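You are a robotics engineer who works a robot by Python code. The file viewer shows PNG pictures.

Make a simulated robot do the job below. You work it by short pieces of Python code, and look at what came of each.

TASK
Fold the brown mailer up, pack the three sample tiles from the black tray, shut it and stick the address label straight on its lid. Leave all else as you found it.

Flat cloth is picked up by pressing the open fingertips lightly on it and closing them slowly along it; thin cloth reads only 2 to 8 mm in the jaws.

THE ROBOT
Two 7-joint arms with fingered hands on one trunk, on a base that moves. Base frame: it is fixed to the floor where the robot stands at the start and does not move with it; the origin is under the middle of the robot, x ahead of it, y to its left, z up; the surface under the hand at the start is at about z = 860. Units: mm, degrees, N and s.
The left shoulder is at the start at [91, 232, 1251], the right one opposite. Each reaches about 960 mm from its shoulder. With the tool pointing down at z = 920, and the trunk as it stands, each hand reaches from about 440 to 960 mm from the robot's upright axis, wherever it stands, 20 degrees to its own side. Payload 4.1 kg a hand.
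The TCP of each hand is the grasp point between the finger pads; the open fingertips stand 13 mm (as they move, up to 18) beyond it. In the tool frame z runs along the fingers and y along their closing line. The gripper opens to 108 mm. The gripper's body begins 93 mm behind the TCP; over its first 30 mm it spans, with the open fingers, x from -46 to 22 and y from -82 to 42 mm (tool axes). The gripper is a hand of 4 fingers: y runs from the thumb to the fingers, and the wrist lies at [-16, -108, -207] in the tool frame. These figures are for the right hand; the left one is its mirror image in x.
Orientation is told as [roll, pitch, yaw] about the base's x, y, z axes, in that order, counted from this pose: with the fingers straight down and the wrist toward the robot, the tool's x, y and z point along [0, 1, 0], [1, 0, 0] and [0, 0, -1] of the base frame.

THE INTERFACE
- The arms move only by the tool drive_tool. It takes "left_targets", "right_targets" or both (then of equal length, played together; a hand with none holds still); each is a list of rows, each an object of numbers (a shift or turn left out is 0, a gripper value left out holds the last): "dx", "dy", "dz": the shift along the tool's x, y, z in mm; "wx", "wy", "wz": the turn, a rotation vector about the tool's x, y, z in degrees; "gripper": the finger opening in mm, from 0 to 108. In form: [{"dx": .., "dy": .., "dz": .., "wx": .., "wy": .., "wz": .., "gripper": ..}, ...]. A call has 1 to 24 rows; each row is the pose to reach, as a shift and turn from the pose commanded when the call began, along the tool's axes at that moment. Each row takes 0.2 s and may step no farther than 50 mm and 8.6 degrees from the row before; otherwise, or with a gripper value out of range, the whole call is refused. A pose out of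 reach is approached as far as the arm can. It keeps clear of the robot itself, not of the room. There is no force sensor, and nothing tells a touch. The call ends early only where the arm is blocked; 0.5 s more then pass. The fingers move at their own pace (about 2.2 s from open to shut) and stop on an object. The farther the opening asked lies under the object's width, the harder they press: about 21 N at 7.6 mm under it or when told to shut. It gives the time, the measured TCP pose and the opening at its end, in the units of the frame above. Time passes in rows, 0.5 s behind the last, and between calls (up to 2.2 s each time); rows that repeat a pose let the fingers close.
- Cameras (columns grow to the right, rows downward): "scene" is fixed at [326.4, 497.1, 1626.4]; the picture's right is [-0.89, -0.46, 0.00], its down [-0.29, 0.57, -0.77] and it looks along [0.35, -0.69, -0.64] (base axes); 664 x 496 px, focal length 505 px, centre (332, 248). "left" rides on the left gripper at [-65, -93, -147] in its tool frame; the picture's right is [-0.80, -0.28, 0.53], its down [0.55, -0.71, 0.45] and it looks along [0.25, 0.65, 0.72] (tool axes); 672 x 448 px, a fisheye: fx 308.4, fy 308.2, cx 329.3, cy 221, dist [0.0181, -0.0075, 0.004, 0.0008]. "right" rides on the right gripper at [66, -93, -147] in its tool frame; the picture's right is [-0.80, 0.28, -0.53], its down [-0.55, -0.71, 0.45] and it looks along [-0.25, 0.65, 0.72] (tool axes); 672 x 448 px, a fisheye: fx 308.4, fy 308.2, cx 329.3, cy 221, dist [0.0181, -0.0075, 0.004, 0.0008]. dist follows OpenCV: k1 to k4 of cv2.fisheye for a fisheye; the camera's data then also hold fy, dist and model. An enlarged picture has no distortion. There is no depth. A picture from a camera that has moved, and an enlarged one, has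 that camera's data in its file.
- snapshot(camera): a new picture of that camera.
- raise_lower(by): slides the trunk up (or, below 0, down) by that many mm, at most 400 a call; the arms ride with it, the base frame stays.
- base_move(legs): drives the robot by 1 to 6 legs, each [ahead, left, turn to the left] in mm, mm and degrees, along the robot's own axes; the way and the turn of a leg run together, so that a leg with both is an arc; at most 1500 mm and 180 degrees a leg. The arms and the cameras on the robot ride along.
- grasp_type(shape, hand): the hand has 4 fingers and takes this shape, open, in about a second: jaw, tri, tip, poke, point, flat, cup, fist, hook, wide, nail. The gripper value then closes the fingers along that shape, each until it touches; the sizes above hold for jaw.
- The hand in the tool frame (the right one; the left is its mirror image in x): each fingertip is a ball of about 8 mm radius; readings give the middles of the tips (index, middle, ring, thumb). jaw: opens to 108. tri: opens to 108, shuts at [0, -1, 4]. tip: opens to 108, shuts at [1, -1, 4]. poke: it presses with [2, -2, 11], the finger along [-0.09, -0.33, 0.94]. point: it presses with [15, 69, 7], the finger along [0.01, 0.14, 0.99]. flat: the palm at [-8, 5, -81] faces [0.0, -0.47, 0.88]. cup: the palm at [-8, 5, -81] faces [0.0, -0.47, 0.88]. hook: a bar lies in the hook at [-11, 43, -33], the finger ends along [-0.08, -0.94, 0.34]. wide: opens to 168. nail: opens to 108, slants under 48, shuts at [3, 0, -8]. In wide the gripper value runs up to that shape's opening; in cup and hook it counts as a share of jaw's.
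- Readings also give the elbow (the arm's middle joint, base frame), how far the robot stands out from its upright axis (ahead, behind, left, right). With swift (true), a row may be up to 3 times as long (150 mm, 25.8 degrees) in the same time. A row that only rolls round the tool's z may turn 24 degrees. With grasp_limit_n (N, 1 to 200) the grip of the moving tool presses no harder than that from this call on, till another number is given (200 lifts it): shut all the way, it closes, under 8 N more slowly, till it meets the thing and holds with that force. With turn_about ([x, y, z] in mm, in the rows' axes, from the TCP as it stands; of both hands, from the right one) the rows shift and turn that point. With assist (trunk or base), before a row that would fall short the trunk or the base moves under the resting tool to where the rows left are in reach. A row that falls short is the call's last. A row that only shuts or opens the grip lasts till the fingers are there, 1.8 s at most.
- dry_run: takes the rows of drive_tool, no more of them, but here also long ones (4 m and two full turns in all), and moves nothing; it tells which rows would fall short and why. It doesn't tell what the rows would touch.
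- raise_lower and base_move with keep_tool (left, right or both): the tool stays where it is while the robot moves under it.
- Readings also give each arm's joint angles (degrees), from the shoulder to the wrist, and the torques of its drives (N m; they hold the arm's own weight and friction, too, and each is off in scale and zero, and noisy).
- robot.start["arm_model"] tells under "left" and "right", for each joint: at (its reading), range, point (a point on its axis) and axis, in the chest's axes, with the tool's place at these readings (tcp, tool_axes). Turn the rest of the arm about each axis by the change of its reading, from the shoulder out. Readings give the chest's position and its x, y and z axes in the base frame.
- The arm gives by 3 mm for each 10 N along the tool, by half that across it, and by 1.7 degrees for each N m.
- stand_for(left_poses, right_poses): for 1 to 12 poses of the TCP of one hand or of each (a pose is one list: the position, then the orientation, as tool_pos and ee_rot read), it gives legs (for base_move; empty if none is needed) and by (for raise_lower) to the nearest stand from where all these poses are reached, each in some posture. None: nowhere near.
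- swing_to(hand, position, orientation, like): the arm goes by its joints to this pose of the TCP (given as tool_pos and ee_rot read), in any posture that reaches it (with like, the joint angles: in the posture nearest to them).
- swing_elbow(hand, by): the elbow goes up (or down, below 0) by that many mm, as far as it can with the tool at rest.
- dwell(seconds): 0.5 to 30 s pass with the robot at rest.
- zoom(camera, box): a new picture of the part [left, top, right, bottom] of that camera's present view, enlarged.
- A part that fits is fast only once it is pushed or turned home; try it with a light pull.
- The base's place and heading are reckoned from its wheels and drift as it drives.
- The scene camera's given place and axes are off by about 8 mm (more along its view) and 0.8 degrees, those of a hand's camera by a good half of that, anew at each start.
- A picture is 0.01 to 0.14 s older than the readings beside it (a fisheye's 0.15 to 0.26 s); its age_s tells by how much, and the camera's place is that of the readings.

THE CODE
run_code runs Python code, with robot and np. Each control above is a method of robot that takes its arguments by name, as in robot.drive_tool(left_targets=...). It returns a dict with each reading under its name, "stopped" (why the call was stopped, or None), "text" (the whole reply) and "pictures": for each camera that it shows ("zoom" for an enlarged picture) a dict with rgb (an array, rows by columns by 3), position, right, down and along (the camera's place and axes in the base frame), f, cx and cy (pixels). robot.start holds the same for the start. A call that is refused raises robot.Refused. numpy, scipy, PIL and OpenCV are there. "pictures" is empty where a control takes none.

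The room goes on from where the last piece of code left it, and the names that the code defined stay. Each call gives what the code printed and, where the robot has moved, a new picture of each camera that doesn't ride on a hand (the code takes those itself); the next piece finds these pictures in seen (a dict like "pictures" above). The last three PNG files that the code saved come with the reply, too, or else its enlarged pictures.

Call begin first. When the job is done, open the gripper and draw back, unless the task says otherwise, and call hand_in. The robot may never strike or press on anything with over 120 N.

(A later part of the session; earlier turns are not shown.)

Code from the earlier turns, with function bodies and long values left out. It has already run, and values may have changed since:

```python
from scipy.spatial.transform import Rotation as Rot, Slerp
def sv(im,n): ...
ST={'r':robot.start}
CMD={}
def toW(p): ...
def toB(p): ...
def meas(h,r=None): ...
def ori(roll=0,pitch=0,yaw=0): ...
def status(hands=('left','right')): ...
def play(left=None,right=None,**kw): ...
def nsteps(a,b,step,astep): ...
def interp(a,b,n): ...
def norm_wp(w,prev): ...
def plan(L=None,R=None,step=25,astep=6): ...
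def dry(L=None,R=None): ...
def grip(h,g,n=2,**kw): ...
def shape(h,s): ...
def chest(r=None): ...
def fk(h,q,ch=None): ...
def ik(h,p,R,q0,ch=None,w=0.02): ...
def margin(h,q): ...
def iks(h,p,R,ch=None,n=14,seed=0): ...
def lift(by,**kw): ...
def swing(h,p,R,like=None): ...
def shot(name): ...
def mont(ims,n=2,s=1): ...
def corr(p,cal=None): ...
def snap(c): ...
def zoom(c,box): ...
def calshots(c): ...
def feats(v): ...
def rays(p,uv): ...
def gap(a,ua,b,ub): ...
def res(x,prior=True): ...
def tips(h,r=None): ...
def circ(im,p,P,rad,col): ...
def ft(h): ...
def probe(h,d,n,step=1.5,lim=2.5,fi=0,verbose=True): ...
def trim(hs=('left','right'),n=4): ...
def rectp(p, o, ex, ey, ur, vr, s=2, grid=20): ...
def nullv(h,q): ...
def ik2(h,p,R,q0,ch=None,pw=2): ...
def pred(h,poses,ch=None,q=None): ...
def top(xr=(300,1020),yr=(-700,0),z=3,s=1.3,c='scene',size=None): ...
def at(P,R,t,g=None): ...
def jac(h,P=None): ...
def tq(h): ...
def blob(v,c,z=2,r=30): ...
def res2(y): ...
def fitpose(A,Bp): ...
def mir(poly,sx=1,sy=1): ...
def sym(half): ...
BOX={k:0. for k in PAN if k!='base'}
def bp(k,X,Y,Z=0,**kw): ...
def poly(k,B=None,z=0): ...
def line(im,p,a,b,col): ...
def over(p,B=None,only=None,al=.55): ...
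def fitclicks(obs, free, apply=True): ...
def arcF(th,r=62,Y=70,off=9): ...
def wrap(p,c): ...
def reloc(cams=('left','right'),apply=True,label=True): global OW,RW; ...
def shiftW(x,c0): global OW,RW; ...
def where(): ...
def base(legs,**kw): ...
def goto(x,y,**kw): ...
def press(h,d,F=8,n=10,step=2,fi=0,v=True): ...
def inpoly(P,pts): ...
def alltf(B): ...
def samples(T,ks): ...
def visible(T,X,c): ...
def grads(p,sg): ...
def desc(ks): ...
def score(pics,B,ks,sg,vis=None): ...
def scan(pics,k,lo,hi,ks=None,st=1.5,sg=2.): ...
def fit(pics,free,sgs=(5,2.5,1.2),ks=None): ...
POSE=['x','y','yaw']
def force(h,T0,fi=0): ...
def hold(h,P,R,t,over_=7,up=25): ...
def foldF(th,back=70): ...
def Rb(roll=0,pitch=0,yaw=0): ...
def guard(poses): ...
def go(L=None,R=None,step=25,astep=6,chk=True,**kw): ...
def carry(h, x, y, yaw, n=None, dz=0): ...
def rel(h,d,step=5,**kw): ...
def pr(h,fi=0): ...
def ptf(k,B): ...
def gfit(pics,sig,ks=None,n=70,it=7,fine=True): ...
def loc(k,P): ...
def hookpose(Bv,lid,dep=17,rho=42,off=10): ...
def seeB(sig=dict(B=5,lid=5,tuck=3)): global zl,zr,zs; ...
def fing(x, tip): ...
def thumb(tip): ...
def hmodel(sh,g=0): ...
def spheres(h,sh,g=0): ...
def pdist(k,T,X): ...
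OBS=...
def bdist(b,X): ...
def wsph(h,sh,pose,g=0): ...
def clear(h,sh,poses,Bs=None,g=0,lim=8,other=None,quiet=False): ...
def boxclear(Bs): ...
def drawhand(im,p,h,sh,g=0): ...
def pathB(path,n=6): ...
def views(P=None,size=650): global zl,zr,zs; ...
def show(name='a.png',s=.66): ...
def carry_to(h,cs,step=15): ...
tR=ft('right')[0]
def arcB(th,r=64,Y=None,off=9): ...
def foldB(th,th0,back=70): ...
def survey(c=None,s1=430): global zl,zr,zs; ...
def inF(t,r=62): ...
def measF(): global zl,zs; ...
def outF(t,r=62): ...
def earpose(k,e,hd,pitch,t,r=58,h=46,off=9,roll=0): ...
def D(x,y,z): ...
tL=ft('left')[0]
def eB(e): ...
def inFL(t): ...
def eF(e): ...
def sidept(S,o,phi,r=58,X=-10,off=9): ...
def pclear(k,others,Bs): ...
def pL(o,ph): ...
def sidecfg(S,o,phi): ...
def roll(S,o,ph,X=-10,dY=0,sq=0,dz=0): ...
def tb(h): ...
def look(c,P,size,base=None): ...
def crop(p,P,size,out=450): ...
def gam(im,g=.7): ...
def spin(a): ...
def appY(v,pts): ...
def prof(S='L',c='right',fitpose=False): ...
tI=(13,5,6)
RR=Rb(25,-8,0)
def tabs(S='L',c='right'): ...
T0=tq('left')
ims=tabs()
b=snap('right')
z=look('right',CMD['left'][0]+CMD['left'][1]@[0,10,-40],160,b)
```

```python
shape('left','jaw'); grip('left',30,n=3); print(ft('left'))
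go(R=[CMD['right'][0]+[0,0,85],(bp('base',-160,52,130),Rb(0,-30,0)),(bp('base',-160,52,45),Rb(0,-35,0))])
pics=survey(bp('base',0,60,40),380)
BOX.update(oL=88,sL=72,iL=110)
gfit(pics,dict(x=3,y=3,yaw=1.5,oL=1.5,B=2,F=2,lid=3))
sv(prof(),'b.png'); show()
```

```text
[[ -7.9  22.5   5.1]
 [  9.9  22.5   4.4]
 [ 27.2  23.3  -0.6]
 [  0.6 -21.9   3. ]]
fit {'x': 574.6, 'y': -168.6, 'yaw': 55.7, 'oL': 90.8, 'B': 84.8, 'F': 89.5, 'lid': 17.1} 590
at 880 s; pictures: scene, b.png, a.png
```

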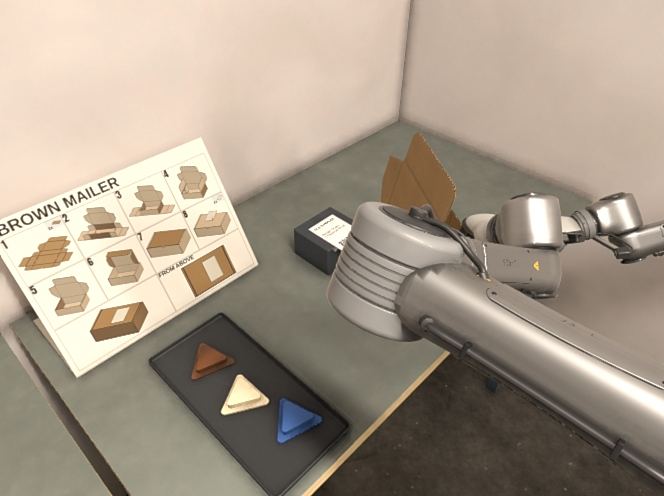

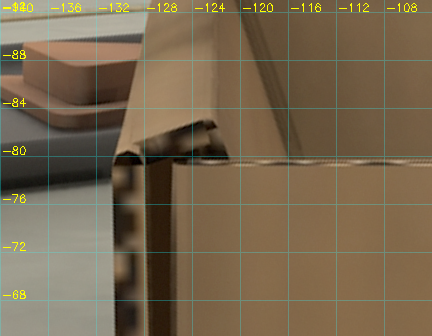

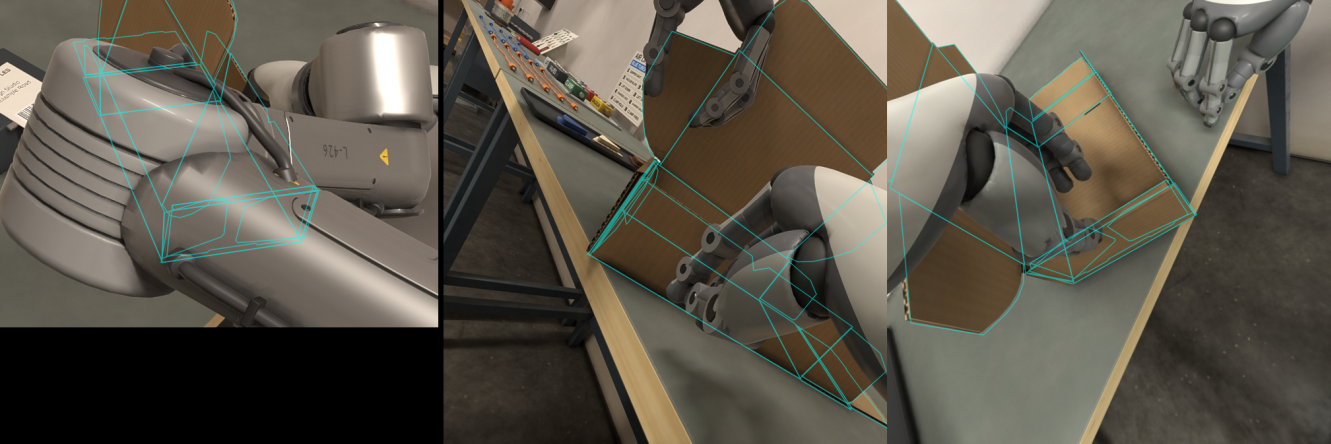

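```python
R_=Rb(0,-10,-90); tG=(1,22.5,4.7)
go(L=[at(bp('base',-4,122.5,115),R_,tG),at(bp('base',-4,122.5,95),R_,tG)],step=15); tb('left'); T0=tq('left'); ims=[]
for dz in [8,5,4,4]:
    rel('left',[0,0,-dz],step=2); tb('left'); print(ft('left').tolist(),force('left',T0).round(1)); ims.append(prof())
sv(mont(ims,2),'a.png')
```

```text
l tips in box [[-12.4, 122.5, 96.3], [5.4, 122.6, 96.9], [22.7, 122.7, 101.8], [-4.0, 166.5, 90.5]] w 29.3 e [0.2 0.4 1.6]
l tips in box [[-10.5, 122.7, 89.5], [7.3, 122.9, 90.1], [24.6, 123.0, 95.1], [-2.1, 166.8, 83.7]] w 29.3 e [1.1 2.1 2.8]
[[-7.9, 22.5, 5.1], [9.9, 22.5, 4.4], [27.2, 23.3, -0.6], [0.6, -21.9, 3.0]] [-1.   0.4  1.9]
l tips in box [[-12.3, 121.7, 88.4], [4.9, 123.0, 90.1], [22.8, 122.1, 94.2], [-3.9, 165.8, 82.3]] w 30.1 e [0.8 0.1 6.6]
[[-7.9, 22.5, 5.1], [9.3, 21.6, 3.2], [27.2, 23.3, -0.6], [0.6, -21.9, 3.0]] [0.2 3.  8.3]
l tips in box [[-13.6, 121.5, 88.8], [4.8, 123.2, 89.5], [22.0, 122.0, 94.3], [-4.6, 165.7, 82.1]] w 29.9 e [ 0.5 -0.6 10.5]
[[-8.4, 22.7, 4.8], [10.0, 21.2, 3.9], [27.2, 23.3, -0.6], [0.6, -21.9, 3.0]] [ 0.5  1.3 16.5]
l tips in box [[-12.5, 122.5, 88.4], [6.0, 123.6, 90.9], [23.0, 123.0, 94.1], [-3.5, 166.6, 81.6]] w 29.7 e [ 0.3  0.8 14.1]
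[[-8.4, 22.7, 4.8], [10.1, 22.1, 2.3], [27.2, 23.3, -0.6], [0.6, -21.9, 3.0]] [-0.4  4.  22.6]
at 888 s; pictures: scene, a.png
```

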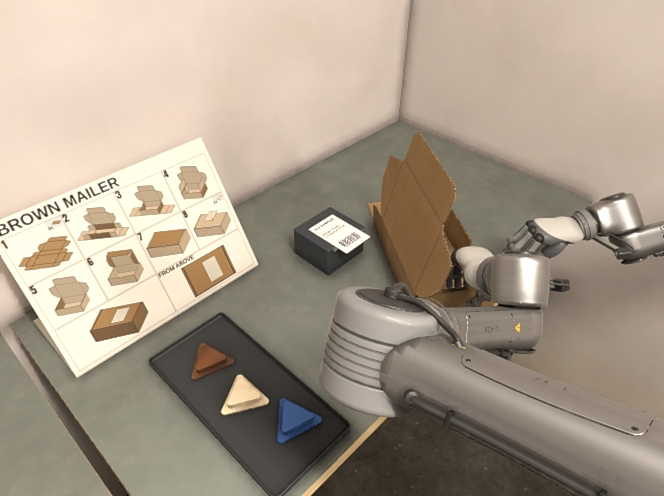

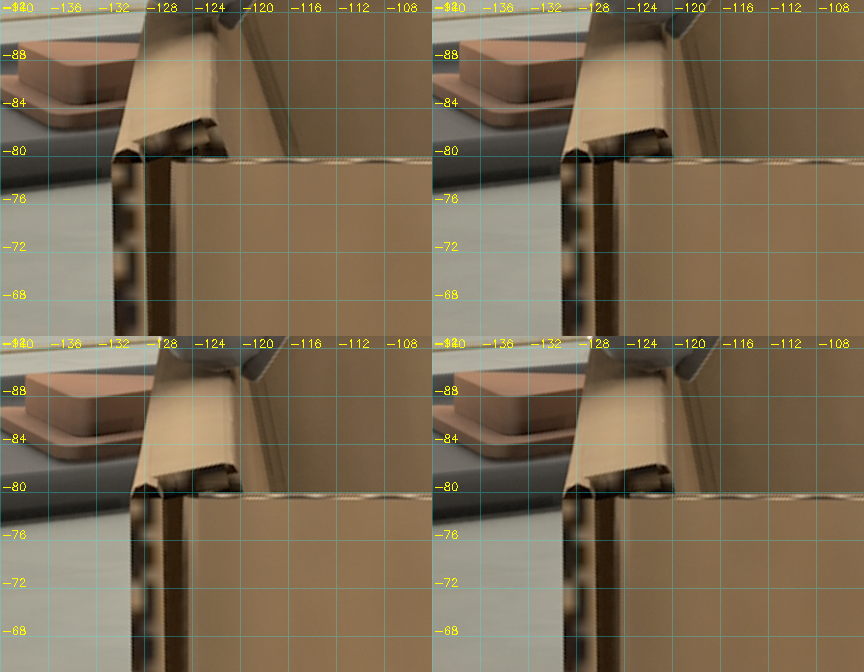

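```python
ims=[]
for dz in [4,4]:
    rel('left',[0,0,-dz],step=2); tb('left'); print(ft('left').tolist(),force('left',T0).round(1)); ims.append(prof())
rel('left',[0,0,26],step=3); rel('left',[0,0,14],step=7); ims.append(prof())
sv(mont(ims,3),'a.png')
```

```text
l tips in box [[-12.0, 121.5, 88.8], [6.1, 123.2, 90.9], [23.1, 122.7, 94.1], [-3.5, 166.1, 81.1]] w 29.9 e [ 0.7  0.6 17.8]
[[-8.0, 23.3, 4.5], [10.1, 22.1, 2.3], [27.2, 23.3, -0.6], [0.6, -21.9, 3.0]] [-0.9  5.  31.6]
l tips in box [[-12.4, 122.2, 88.8], [6.5, 122.5, 91.0], [23.6, 122.0, 94.2], [-3.1, 165.3, 81.0]] w 30.2 e [ 1.5  0.6 21.8]
[[-8.8, 21.9, 4.3], [10.1, 22.1, 2.3], [27.2, 23.3, -0.6], [0.6, -21.9, 3.0]] [-1.8  5.7 37.2]
at 894 s; pictures: scene, a.png
```

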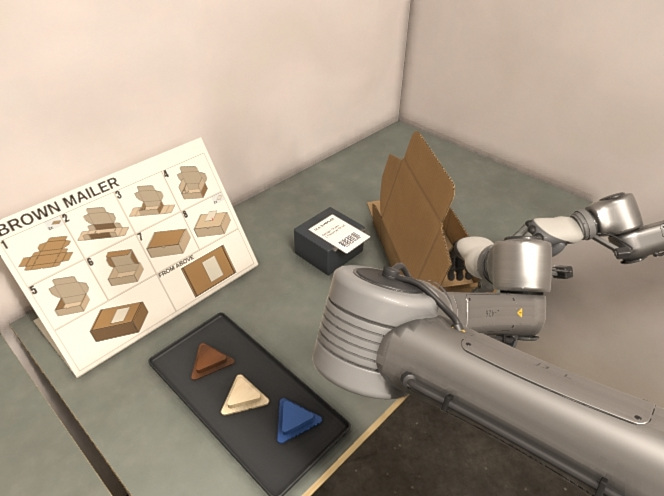

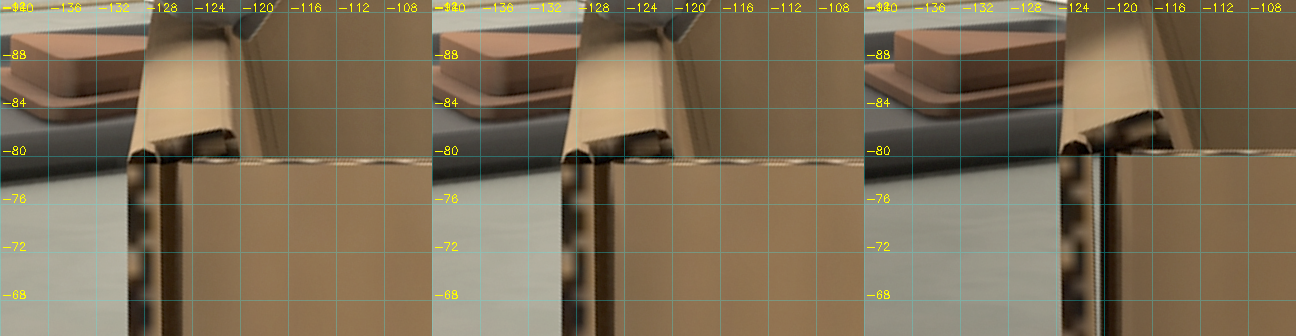

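```python
BOX.update(oL=89,sL=74,iL=107)
go(L=[CMD['left'][0]+D(-20,10,50)])
go(L=[(np.array([400,130,190.]),ori(0,-20,-20))],R=[(bp('base',-150,20,140),Rb(0,-20,0),50)])
pics=survey(bp('base',0,0,50),450)
gfit(pics,dict(x=3,y=3,yaw=1.5,B=2,F=2,lid=3)); show()
print(POSE,OBS,where())
path=[(BOX['x'],BOX['y'],BOX['yaw']),(558,-185,45),(555,-185,0),(555,50,0),(560,50,-55)]
boxclear(pathB(path))
status()
```

```text
fit {'x': 579.7, 'y': -162.5, 'yaw': 52.4, 'B': 83.3, 'F': 89.7, 'lid': 17.6} 1289
['x', 'y', 'yaw'] {'disp': ([735, -120, 0], [851, 1, 74]), 'label': ([703, -100, 70], [750, -20, 77]), 'tray': ([450, 228, 0], [815, 415, 40]), 'table': ([436, -700, -25], [1090, 900, 0]), 'wall': ([-900, -900, -900], [1200, -700, 2000]), 'card': ([868, 95, 0], [1090, 520, 300])} [-1.21123831e+02  4.05769297e+01  7.15623255e-02]
{'disp': (45, 0), 'label': (41, 0), 'tray': (27, 21), 'wall': (219, 9), 'card': (113, 23)}
L [397.5 131.9 191.5] [ -0.5 -19.8 -20. ] w 30.1 jaw err [-2.5  1.9  1.5] [-0.4  0.3 -0.2] elb [261. 534. 450.] q [75, 59, -108, 142, -4, -72, 108]
R [ 475.7 -281.   138.8] [ -0.2 -20.   55.6] w 49.5 jaw err [ 2.1  0.3 -2.2] [-0.1 -0.2 -0.2] elb [ 103. -553.  441.] q [46, 84, -80, 100, -8, 22, 76]
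at 898 s; pictures: scene, a.png
```

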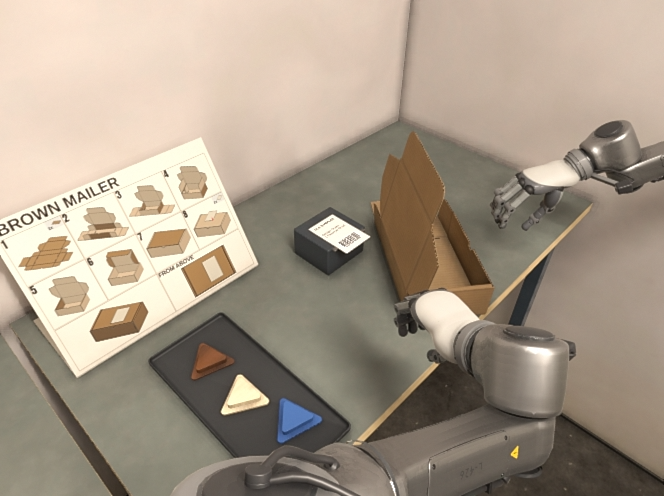

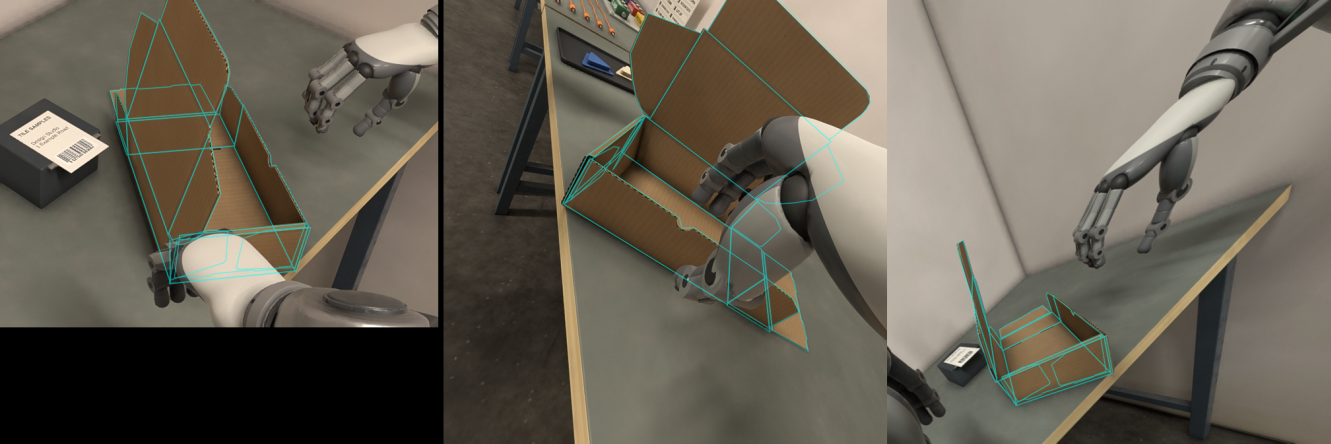

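```python
R_=Rb(0,0,0)
go(L=[(np.array([400,260,190.]),ori(0,-20,-10))],R=[at(bp('base',-81.3,20,110),R_,(0,0,4),50)])
go(R=[at(bp('base',-81.3,20,40),R_,(0,0,4),50)],step=15); grip('right',0,n=3); tb('right')
ok=carry_to('right',[(562,-180,42),(555,-180,0),(555,-110,0)])
status(['right'])
pics=survey(bp('base',0,0,50),450)
gfit(pics,dict(x=6,y=6,yaw=5,F=2)); show()
```

```text
r tips in box [[-76.8, 27.6, 40.2], [-77.0, 9.8, 39.6], [-77.9, -9.4, 44.0], [-90.4, 19.0, 40.7]] w 0.0 e [ 1.5 -0.5 -0.4]
R [473.1 -89.7  43.7] [-0.4  0.   0.2] w 0.2 jaw err [-0.6  0.3 -1.3] [-0.4 -0.   0.2] elb [ 311. -368.  466.] q [79, 46, -121, 114, 17, -59, 124]
fit {'x': 550.4, 'y': -118.6, 'yaw': -6.7, 'F': 91.0} 1312
at 913 s; pictures: scene, a.png
```

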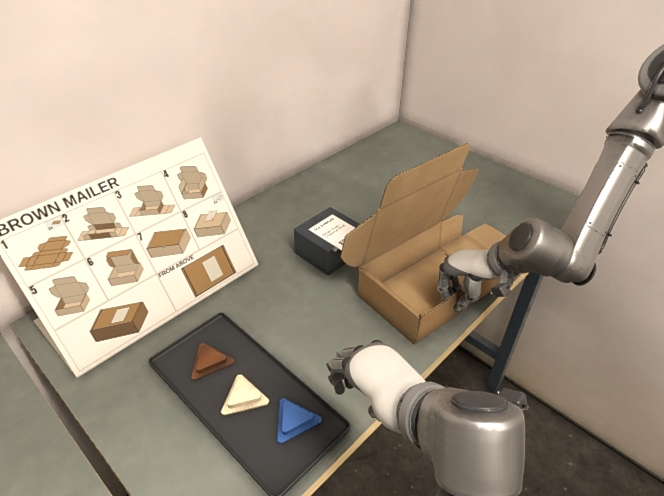

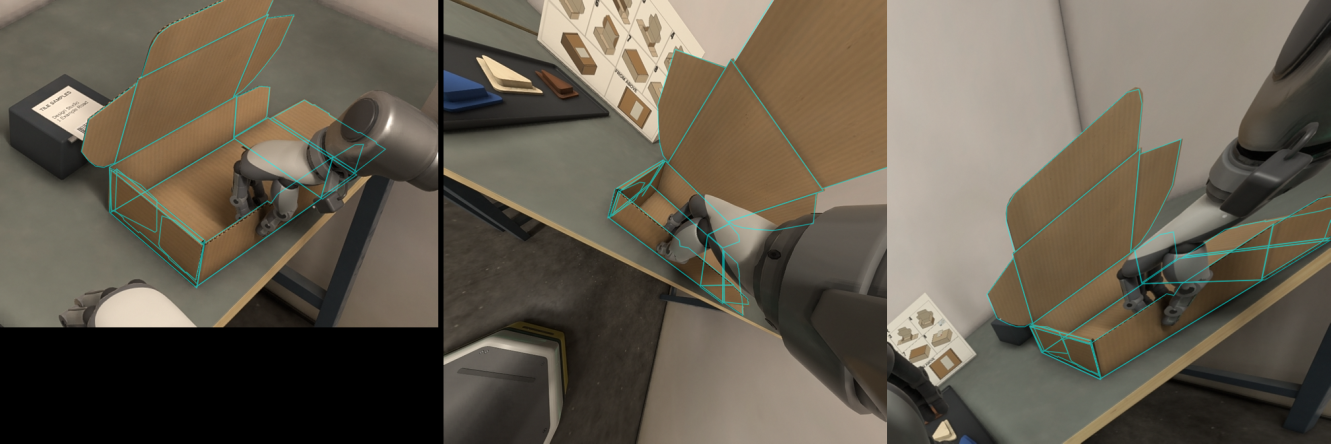

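```python
grip('right',50,n=2)
go(R=[CMD['right'][0]+[0,0,80]])
go(R=[(np.array([420,-170,190.]),ori(0,-25,10))])
goto(-121,-125)
status()
R_=Rb(0,0,0)
pics=survey(bp('base',0,0,50),450)
gfit(pics,dict(x=3,y=3,yaw=2,F=2))
W_=[at(bp('base',-81.3,-15,120),R_,(0,0,4),50),at(bp('base',-81.3,-15,40),R_,(0,0,4),50)]
clear('left','jaw',plan(L=W_)['left'],g=50,lim=15,other=wsph('right','jaw',CMD['right'],50))
pred('left',W_); show()
```

```text
stopped in leg 1: the robot was blocked (the scanner: something stands in an arm's way); the commanded pose is now the measured one robot [-119.5 -101.6    0.3] [590.0, 289.0, 643.0, 629.0]
L [401.9 111.5 189.5] [ -0.3 -19.9 -10. ] w 30.1 jaw err [0. 0. 0.] [0. 0. 0.] elb [167. 459. 481.] q [65, 76, -107, 140, -14, -64, 111]
R [ 418.9 -321.1  191.1] [ -0.  -24.9  10.1] w 49.3 jaw err [0. 0. 0.] [0. 0. 0.] elb [ 198. -648.  516.] q [77, 74, -124, 136, -23, -66, 124]
fit {'x': 550.1, 'y': -117.6, 'yaw': -6.6, 'F': 90.3} 1689
l jaw clear
l [ 468. -123.  125.] [ 0.  0. -7.] e 0.0 q [46, 21, -62, 110, 16, -93, 71] m 22 elb [250. 211. 234.] wr [362. -94. 332.]
l [ 468. -123.   45.] [ 0.  0. -7.] e 0.0 q [35, 16, -59, 101, 5, -85, 64] m 30 elb [194. 189. 177.] wr [362. -94. 252.]
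at 924 s; pictures: scene, a.png
```

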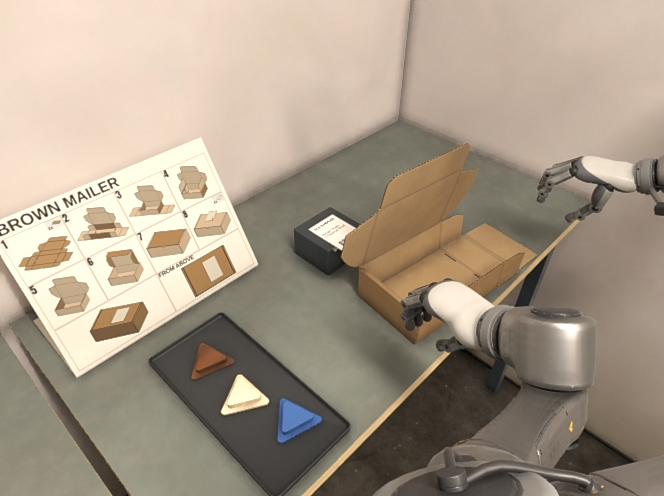

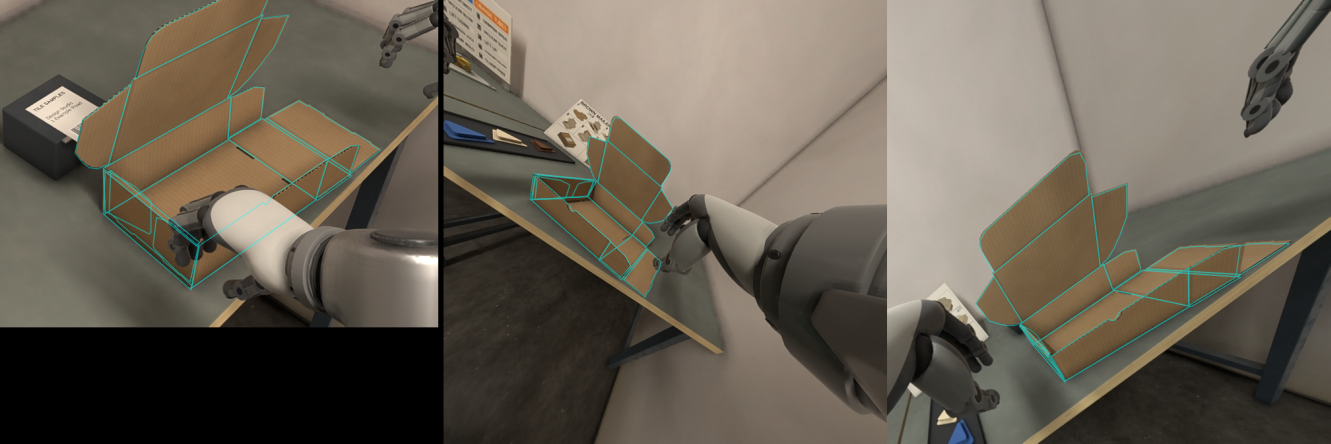

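```python
goto(-121,-30)
status()
r=robot.swing_elbow(hand='right',by=-150); ST['r']=r; print(r['stopped'],r['stands out']); status(['right'])
reloc()
sv(gam(snap('right')['rgb']),'a.png')
```

```text
None robot [-118.1  -29.6    0.3] [590.0, 289.0, 643.0, 628.0]
L [400.4 184.6 190.1] [ -0.4 -19.9 -10. ] w 30.1 jaw err [0. 0. 0.] [0. 0. 0.] elb [164. 536. 482.] q [65, 76, -107, 140, -14, -64, 111]
R [ 416.  -247.   191.1] [ -0.1 -24.9  10.2] w 49.3 jaw err [0. 0. 0.] [0. 0. 0.] elb [ 192. -578.  515.] q [77, 74, -124, 136, -23, -66, 124]
None [590.0, 289.0, 642.0, 643.0]
R [ 417.6 -247.9  189.7] [ -0.2 -24.8  10.1] w 49.8 jaw err [ 1.6 -1.  -1.4] [-0.1  0.1 -0.1] elb [ 107. -608.  368.] q [33, 71, -71, 138, -13, -64, 91]
reloc 16 9 [ 2.9  -2.97  0.12] sd [1.59 1.2  0.18] rms 1.1
at 928 s; pictures: scene, a.png
```

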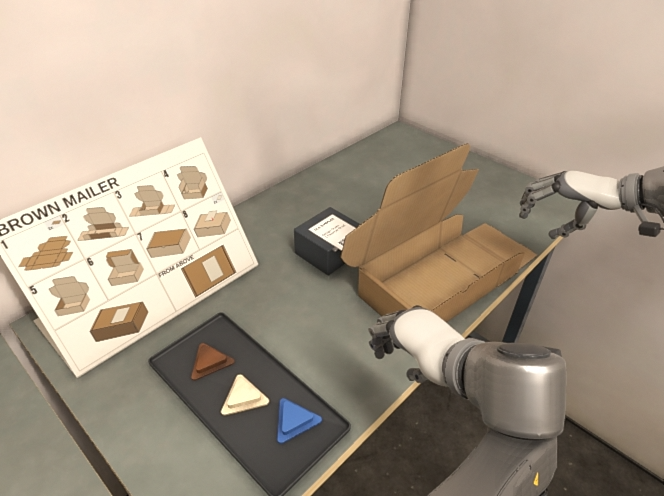

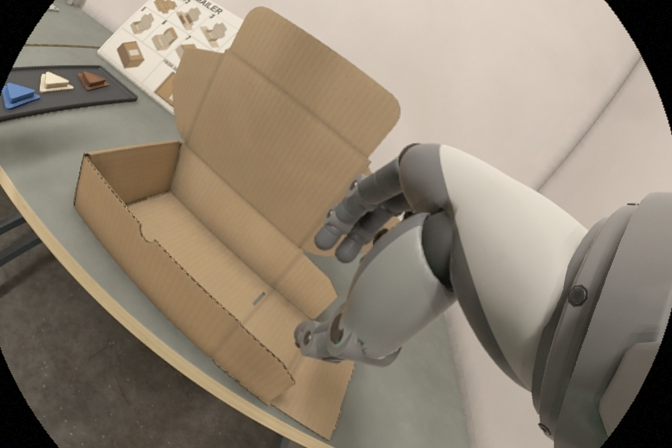

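```python
pics=survey(bp('base',0,0,50),450)
gfit(pics,dict(x=3,y=3,yaw=2,F=2))
R_=Rb(0,0,0)
W_=[at(bp('base',-81.3,25,125),R_,(0,0,4),50),at(bp('base',-81.3,25,40),R_,(0,0,4),50)]
w=clear('left','jaw',plan(L=W_)['left'],g=50,lim=15,other=wsph('right','jaw',CMD['right'],50))
if not w:
    go(L=W_); grip('left',0,n=3); tb('left')
    ok=carry_to('left',[(553,40,-7),(560,45,-50)])
    status()
    pics=survey(bp('base',0,0,50),450)
    gfit(pics,dict(x=6,y=6,yaw=5,F=2))
show()
```

```text
fit {'x': 550.8, 'y': -118.2, 'yaw': -6.6, 'F': 92.2} 1567
l jaw clear
WARN elbow [ 113. -610.  371.]
l tips in box [[-77.2, 16.3, 37.7], [-76.6, 33.2, 38.5], [-78.2, 51.4, 43.6], [-90.2, 23.0, 39.9]] w 0.1 e [ 0.2 -1.5 -1.1]
WARN elbow [ 112. -613.  369.]
WARN elbow [ 111. -611.  369.]
L [526.  122.6  45.5] [  0.1   0.1 -49.9] w 0.1 jaw err [-0.9 -0.7  0.5] [ 0.1 -0.   0.1] elb [290. 411. 474.] q [79, 52, -120, 96, 21, -8, 72]
R [ 419.9 -252.8  190.1] [ -0.1 -25.   10.1] w 49.8 jaw err [ 0.8 -2.5 -1. ] [ 0.  -0.1 -0.2] elb [ 111. -611.  369.] q [33, 71, -71, 138, -14, -64, 91]
fit {'x': 556.9, 'y': 43.6, 'yaw': -48.6, 'F': 93.0} 1014
at 942 s; pictures: scene, a.png
```

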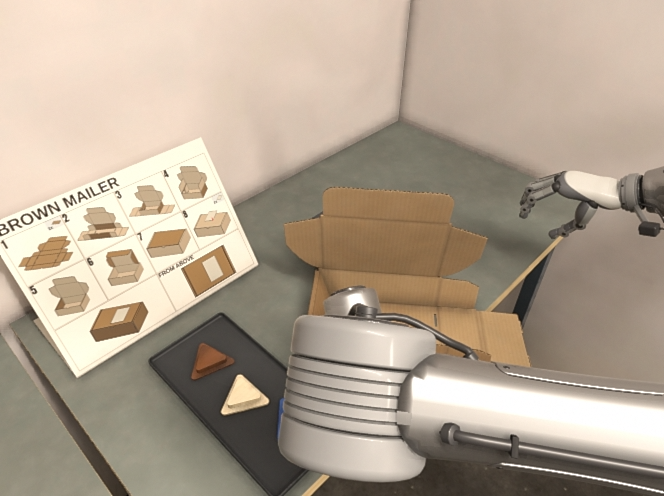

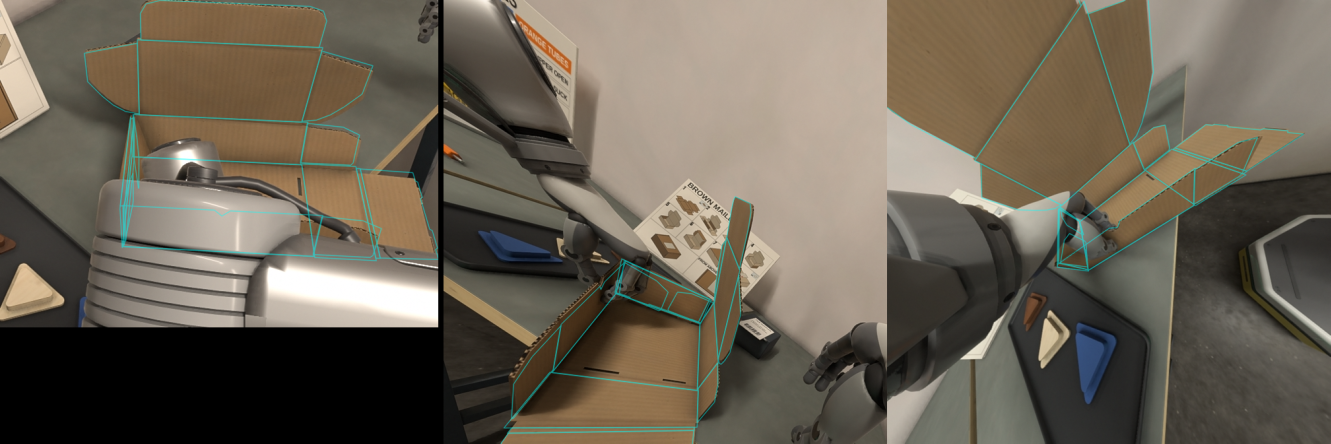

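```python
print(tL,tR)
rel('left',[0,0,-5],step=2); rel('left',D(-3,0,-2),step=1.5); tb('left')
go(R=[(np.array([400,-170,170.]),ori(0,-22,45))],chk=False); status(['right'])
shape('right','point'); print(ft('right'))
pics=survey(bp('base',0,-60,50),450)
gfit(pics,dict(x=2,y=2,yaw=1.5,F=2,B=2,eFR=3,eBR=3,lid=2)); show()
es=np.arange(-12,137,7.4)
PB=[earpose('eBR',e,np.interp(e,[0,60,140],[125,95,65]),-20,tR,r=59,h=16) for e in es]
oth=wsph('left','jaw',CMD['left'],0)
clear('right','point',PB,[dict(eBR=max(e,0)) for e in es],lim=10,other=oth)
pred('right',PB[::4])
```

```text
[-15.   68.4   0. ] [13.8 63.1  2.5]
WARN elbow [ 111. -611.  369.]
WARN elbow [ 111. -611.  369.]
l tips in box [[-75.3, 18.8, 37.7], [-76.6, 39.3, 38.7], [-78.4, 56.7, 41.3], [-90.7, 28.1, 39.1]] w 0.1 e [ 0.7 -2.4  4.5]
WARN elbow [ 145. -605.  394.]
R [ 403.9 -171.9  168.3] [  0.1 -21.9  44.6] w 49.8 jaw err [ 3.9 -1.9 -1.7] [-0.   0.1 -0.4] elb [ 145. -605.  394.] q [42, 71, -78, 131, -4, -29, 74]
[[ 15.5  72.9  -1.8]
 [-10.9  -9.4 -54.8]
 [-27.4  -9.6 -63.8]
 [ 10.8  35.7 -29.1]]
fit {'x': 562.6, 'y': 51.8, 'yaw': -46.0, 'F': 94.2, 'B': 85.1, 'eFR': -0.5, 'eBR': -0.5, 'lid': 15.4} 1153
r point eBR/i3 -4@9; eBR/i2 -3@2; eBR/i1 7@2
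r [ 508. -209.   -4.] [  0. -20.  79.] e 0.0 q [48, 49, -85, 66, -16, 40, 65] m 62 elb [ 226. -506.  320.] wr [ 491. -382.  153.]
r [ 475. -189.   -1.] [ -0. -20.  70.] e 0.0 q [46, 54, -87, 83, -8, 20, 62] m 60 elb [ 204. -534.  329.] wr [ 432. -357.  156.]
r [ 449. -157.    1.] [  0. -20.  55.] e 0.0 q [32, 53, -72, 104, 21, -12, 32] m 40 elb [ 148. -542.  276.] wr [ 365. -308.  158.]
r [ 442. -120.    2.] [  0. -20.  43.] e 0.0 q [21, 42, -60, 107, 5, -29, 41] m 37 elb [ 105. -502.  204.] wr [ 326. -249.  160.]
r [452. -89.   3.] [  0. -20.  32.] e 0.0 q [18, 32, -56, 106, -6, -41, 48] m 38 elb [  93. -448.  162.] wr [ 314. -193.  160.]
r [473. -68.   2.] [  0. -20.  21.] e 0.0 q [17, 23, -54, 101, -16, -49, 54] m 43 elb [  92. -393.  137.] wr [ 317. -144.  159.]
at 949 s; pictures: scene, a.png
```

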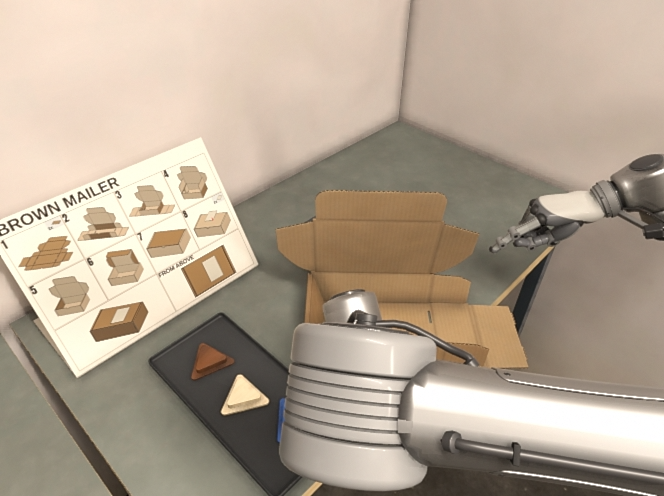

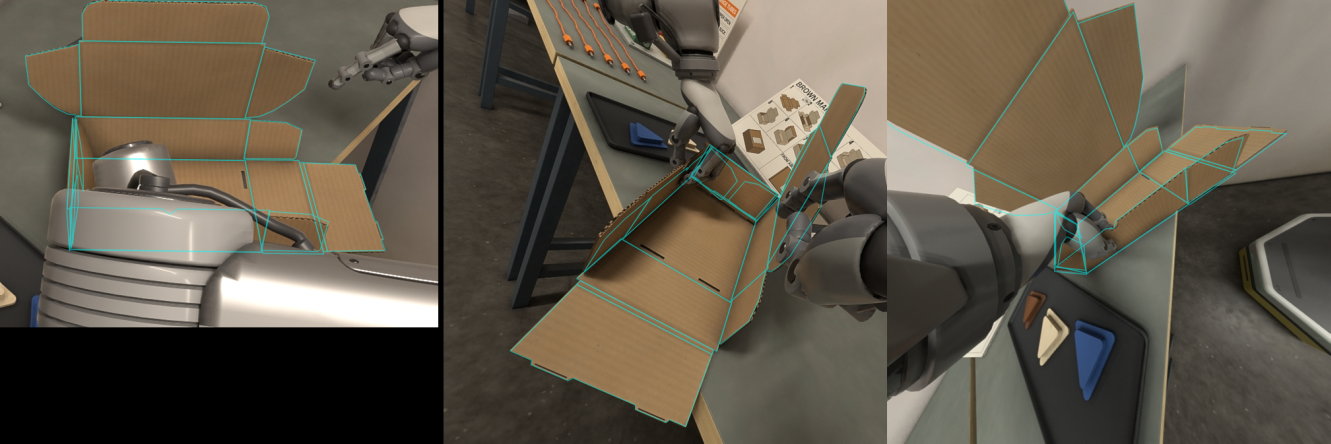

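```python
tR=np.array([15,68.5,-.5])
rel('left',[0,0,-4],step=2); tb('left')
def turn(h,P,ax,a,d=(0,0,0)):
    p,R=CMD[h]; Q=Rot.from_rotvec(np.array(ax,float)/np.linalg.norm(ax)*np.radians(a)).as_matrix(); return (P+Q@(p-P)+np.array(d,float),Q@R)
go(L=[turn('left',bp('base',-81.3,0,0),D(0,-1,0),8)],step=3,astep=2); tb('left')
pics=survey(bp('base',0,-60,50),450)
gfit(pics,dict(x=2,y=2,yaw=1.5,F=3,B=1.5)); tb('left')
PB=[earpose('eBR',e,np.interp(e,[0,60,140],[125,95,65]),-20,tR,r=59,h=16) for e in es]
A_=[(PB[0][0]+D(15,-25,110),PB[0][1]),(PB[0][0]+D(5,0,40),PB[0][1]),PB[0]]
P_=plan(R=A_)['right']; clear('right','point',P_,lim=15); pred('right',A_); show()
```

```text
WARN elbow [ 141. -605.  393.]
l tips in box [[-76.7, 12.1, 37.6], [-73.3, 35.3, 37.6], [-75.3, 51.5, 42.5], [-89.6, 25.6, 38.2]] w 0.1 e [ 1.6 -0.3  7.6]
WARN elbow [ 144. -605.  392.]
l tips in box [[-78.2, 15.7, 38.4], [-77.1, 33.9, 40.3], [-77.6, 51.0, 43.0], [-91.8, 23.5, 38.6]] w 0.1 e [ 0.7 -0.8  9. ]
fit {'x': 563.1, 'y': 51.5, 'yaw': -46.1, 'F': 82.9, 'B': 85.4} 1290
l tips in box [[-78.7, 15.3, 38.4], [-77.7, 33.6, 40.3], [-78.3, 50.7, 43.0], [-92.4, 23.1, 38.6]] w 0.1 e [ 0.7 -0.8  9. ]
r point table/i3 7@10; dR/i3 11@2; eBR/i3 12@10; eBR/i2 13@10
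r [ 500. -241.  101.] [ -0. -20.  79.] e 0.0 q [51, 61, -79, 78, -25, 42, 79] m 66 elb [ 204. -557.  379.] wr [ 483. -414.  259.]
r [ 511. -217.   31.] [ -0. -20.  79.] e 0.0 q [50, 52, -84, 69, -18, 40, 70] m 63 elb [ 224. -520.  340.] wr [ 494. -389.  189.]
r [ 508. -213.   -9.] [ -0. -20.  79.] e 0.0 q [48, 49, -86, 65, -15, 40, 65] m 61 elb [ 225. -505.  317.] wr [ 491. -386.  149.]
at 952 s; pictures: scene, a.png
```

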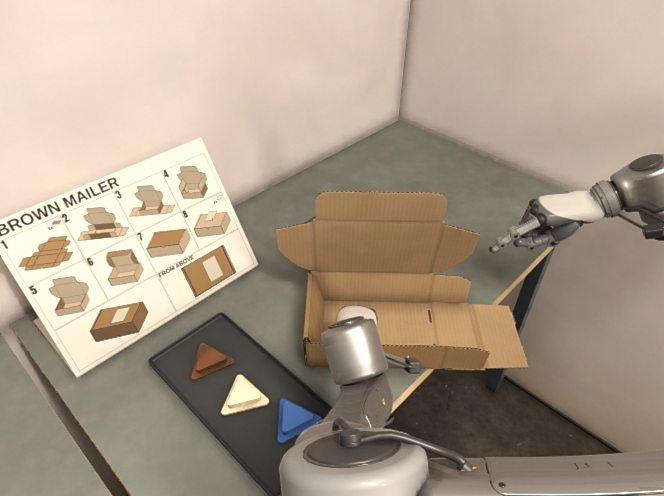

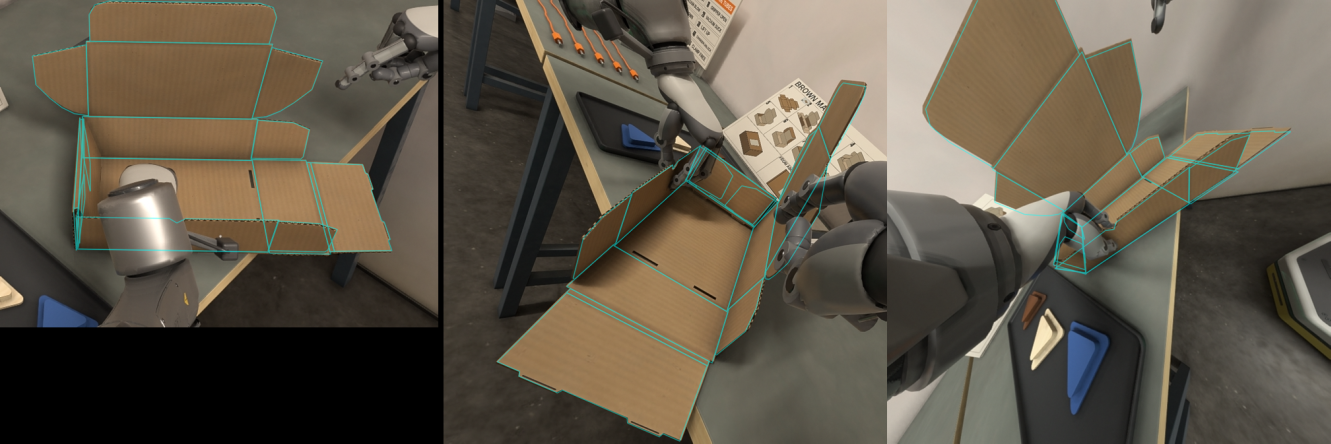

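```python
mid=(CMD['right'][0]*.5+A_[0][0]*.5+[10,0,0],ori(0,-21,60))
pred('right',[mid,A_[0]])
go(R=[mid],chk=False); status(['right'])
assert toW(ST['r']['right_elbow'])[1]>-615
go(R=A_[:1],chk=False); status(['right'])
go(R=A_[1:],step=15); pr('right'); print(loc('base',tips('right')[0]).round(1))
for a,b_ in [(1,7),(7,14),(14,21)]:
    ok=go(R=PB[a:b_],step=12); print(es[b_-1].round(),'tip',loc('base',tips('right')[0]).round(1),ft('right')[0],'e',(meas('right')[0]-CMD['right'][0]).round(1))
    if not ok or np.linalg.norm(ft('right')[0]-tR)>12: break
BOX['eBR']=es[b_-1]
pics=survey(bp('base',0,-90,50),400)
gfit(pics,dict(x=2,y=2,yaw=1.5,B=1.5,eBR=6)); show()
```

```text
r [ 460. -206.  136.] [ -0. -21.  60.] e 0.0 q [54, 71, -89, 111, 9, 1, 59] m 33 elb [ 176. -591.  431.] wr [ 387. -366.  290.]
r [ 500. -241.  101.] [ -0. -20.  79.] e 0.0 q [51, 61, -79, 78, -25, 42, 79] m 66 elb [ 204. -557.  379.] wr [ 483. -414.  259.]
R [ 463.7 -207.5  135.4] [  0.1 -21.4  59.9] w 104.0 point err [ 3.5 -1.8 -0.3] [ 0.4 -0.1 -0.1] elb [ 176. -591.  429.] q [54, 71, -88, 110, 5, 2, 63]
R [ 503.9 -241.6  103.1] [  0.  -20.2  78.8] w 104.0 point err [ 3.6 -0.1  1.7] [ 0.2 -0.  -0.1] elb [ 231. -554.  434.] q [65, 64, -102, 85, 1, 35, 61]
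r tip [ 509.1 -150.4   13. ] [14.6 67.6 -0.1] e [ 2.9 -2.1 -1.7]
[ 108.1 -178.8   12. ]
32.0 tip [  64.9 -174.6   13.6] [13.8 66.9  0.9] e [ 5.7 -0.6 -2.2]
84.0 tip [  28.2 -138.1   18.2] [14.9 68.   0. ] e [ 2.5 -1.8 -1.6]
136.0 tip [ 39.1 -87.9  18.1] [14.5 66.9 -0.4] e [ 3.3 -2.3 -0.7]
fit {'x': 563.2, 'y': 50.5, 'yaw': -46.2, 'B': 85.7, 'eBR': 141.9} 1135
at 963 s; pictures: scene, a.png
```

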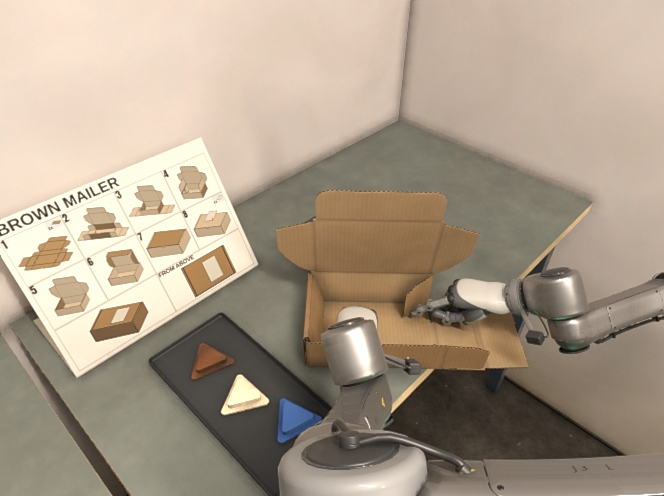

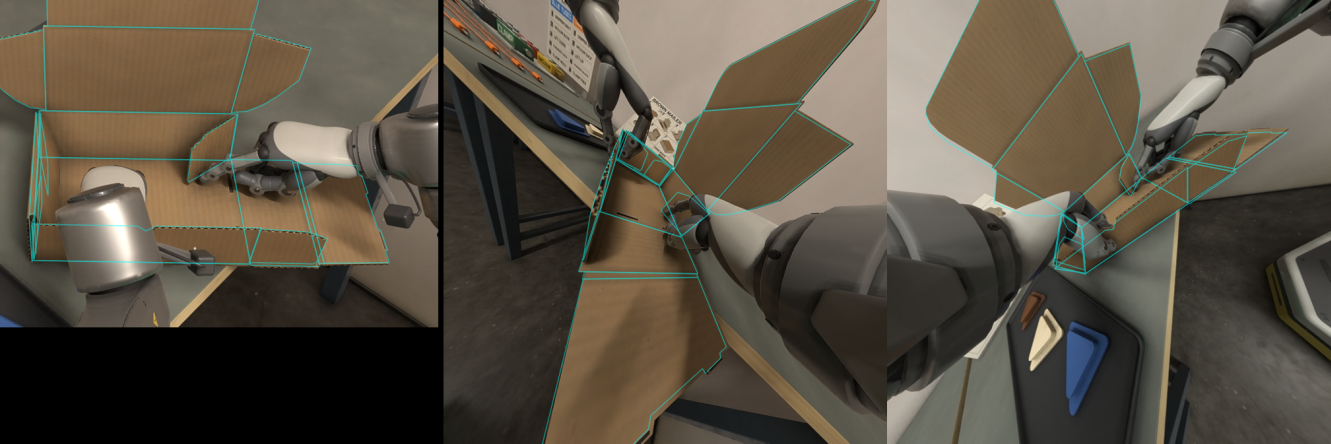

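```python
go(R=PB[20:10:-1],step=15)
go(R=[CMD['right'][0]+D(0,-35,25),CMD['right'][0]+D(-30,-70,95)])
BOX['eBR']=102
pics=survey(bp('base',0,-90,50),400)
gfit(pics,dict(x=1.5,y=1.5,yaw=1,B=1.5,eBR=6,F=1.5,eFR=2)); show()
es2=np.linspace(-14,131,21)
PF=[earpose('eFR',e,np.interp(e,[0,60,140],[66,78,90]),-20,tR,r=59,h=18) for e in es2]
oth=wsph('left','jaw',meas('left'),0)
clear('right','point',PF,[dict(eFR=max(e,0)) for e in es2],lim=12,other=oth)
A_=[(PF[0][0]+D(-10,-15,110),PF[0][1]),(PF[0][0]+D(-5,0,40),PF[0][1]),PF[0]]
clear('right','point',plan(R=A_)['right'],lim=15,other=oth)
pred('right',A_+PF[4::4]); status()
```

```text
fit {'x': 563.1, 'y': 50.6, 'yaw': -46.2, 'B': 85.4, 'eBR': 97.0, 'F': 83.7, 'eFR': -0.3} 1127
r point eFR/i2 -0@2; eFR/i3 -0@20; eFR/i1 4@2; oR/i3 8@3
r point eFR/i2 13@10; eFR/i3 14@10
r [288. -36. 102.] [  0. -20.  20.] e 0.0 q [4, 19, -64, 132, -31, -78, 47] m 12 elb [  -9. -369.  102.] wr [ 131. -109.  260.]
r [302. -29.  32.] [  0. -20.  20.] e 0.0 q [0, 19, -62, 120, -33, -64, 52] m 24 elb [ -31. -373.  101.] wr [ 145. -103.  190.]
r [306. -32.  -8.] [  0. -20.  20.] e 0.0 q [-2, 19, -61, 114, -36, -57, 54] m 30 elb [ -46. -374.  101.] wr [ 149. -106.  150.]
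r [325. -59.  -4.] [  0. -20.  23.] e 0.0 q [1, 25, -59, 116, -29, -54, 53] m 28 elb [ -25. -409.  113.] wr [ 172. -141.  153.]
r [356. -77.  -1.] [  0. -20.  29.] e 0.0 q [7, 31, -59, 116, -20, -48, 51] m 28 elb [  15. -445.  133.] wr [ 212. -174.  156.]
r [390. -80.   1.] [  0. -20.  34.] e 0.0 q [13, 34, -59, 113, -12, -43, 49] m 31 elb [  56. -460.  152.] wr [ 255. -189.  158.]
r [419. -67.   2.] [ -0. -20.  38.] e 0.0 q [18, 34, -60, 109, -5, -39, 46] m 35 elb [  93. -458.  163.] wr [ 293. -186.  159.]
r [437. -43.   1.] [  0. -20.  42.] e 0.0 q [23, 33, -62, 105, 0, -36, 43] m 39 elb [ 123. -446.  171.] wr [ 321. -172.  158.]
L [523.5 129.5  41.2] [  1.   -8.2 -50.2] w 0.4 jaw err [1.8 0.6 7.2] [ 0.1 -0.5 -0.1] elb [250. 456. 415.] q [65, 57, -104, 97, 11, -8, 69]
R [ 371.3 -161.2   91.3] [ -0.  -20.1  44.8] w 103.7 point err [ 2.8 -1.7 -0.9] [ 0.1 -0.1 -0.6] elb [  98. -588.  295.] q [25, 62, -68, 129, -3, -33, 58]
at 968 s; pictures: scene, a.png
```

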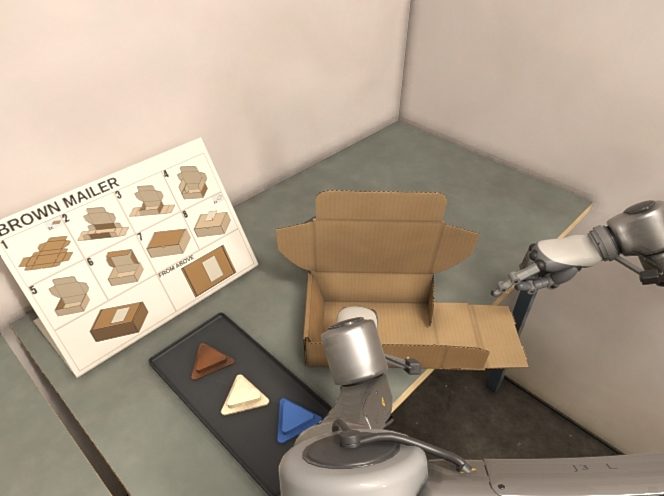

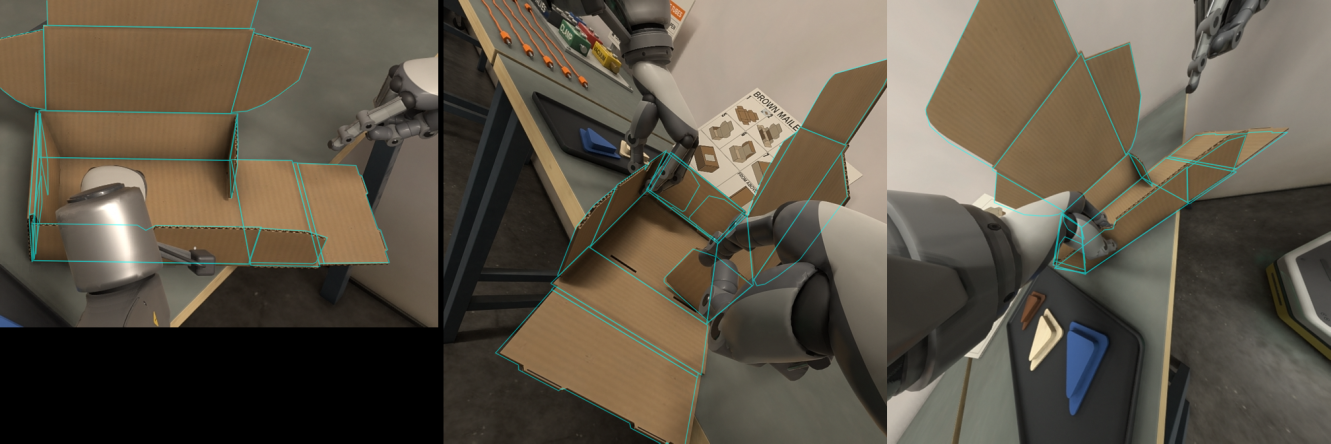

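```python
go(R=A_[:1],chk=False); status(['right'])
go(R=A_[1:],step=15); print(loc('base',tips('right')[0]).round(1), loc('base',PF[0][0]+PF[0][1]@tR).round(1))
for a,b_ in [(1,7),(7,14),(14,21)]:
    ok=go(R=PF[a:b_],step=12); print(es2[b_-1].round(),'tip',loc('base',tips('right')[0]).round(1),ft('right')[0],'e',(meas('right')[0]-CMD['right'][0]).round(1))
    if not ok or np.linalg.norm(ft('right')[0]-tR)>12: break
BOX['eFR']=es2[b_-1]
pics=survey(bp('base',0,-90,50),400)
gfit(pics,dict(x=2,y=2,yaw=1.5,F=1.5,eFR=6)); show()
```

```text
R [291.  -36.8 100.5] [  0.  -20.3  19.6] w 103.7 point err [ 3.3 -1.3 -2. ] [ 0.1 -0.3 -0.2] elb [  76. -418.  135.] q [17, 27, -76, 133, -29, -84, 64]
[-101.9 -177.9   15.2] [-106.1 -178.6   15.4]
30.0 tip [ -57.8 -178.3   18.9] [15.1 67.4  0.9] e [ 4.2 -2.3  0.4]
80.0 tip [ -23.8 -141.7   22.2] [14.7 67.7 -0.3] e [ 3.1 -1.2 -1.4]
131.0 tip [-28.1 -90.5  21.5] [14.7 67.7 -0.3] e [ 4.2 -1.9 -1.4]
fit {'x': 562.7, 'y': 50.9, 'yaw': -46.2, 'F': 84.4, 'eFR': 132.8} 1039
at 979 s; pictures: scene, a.png
```

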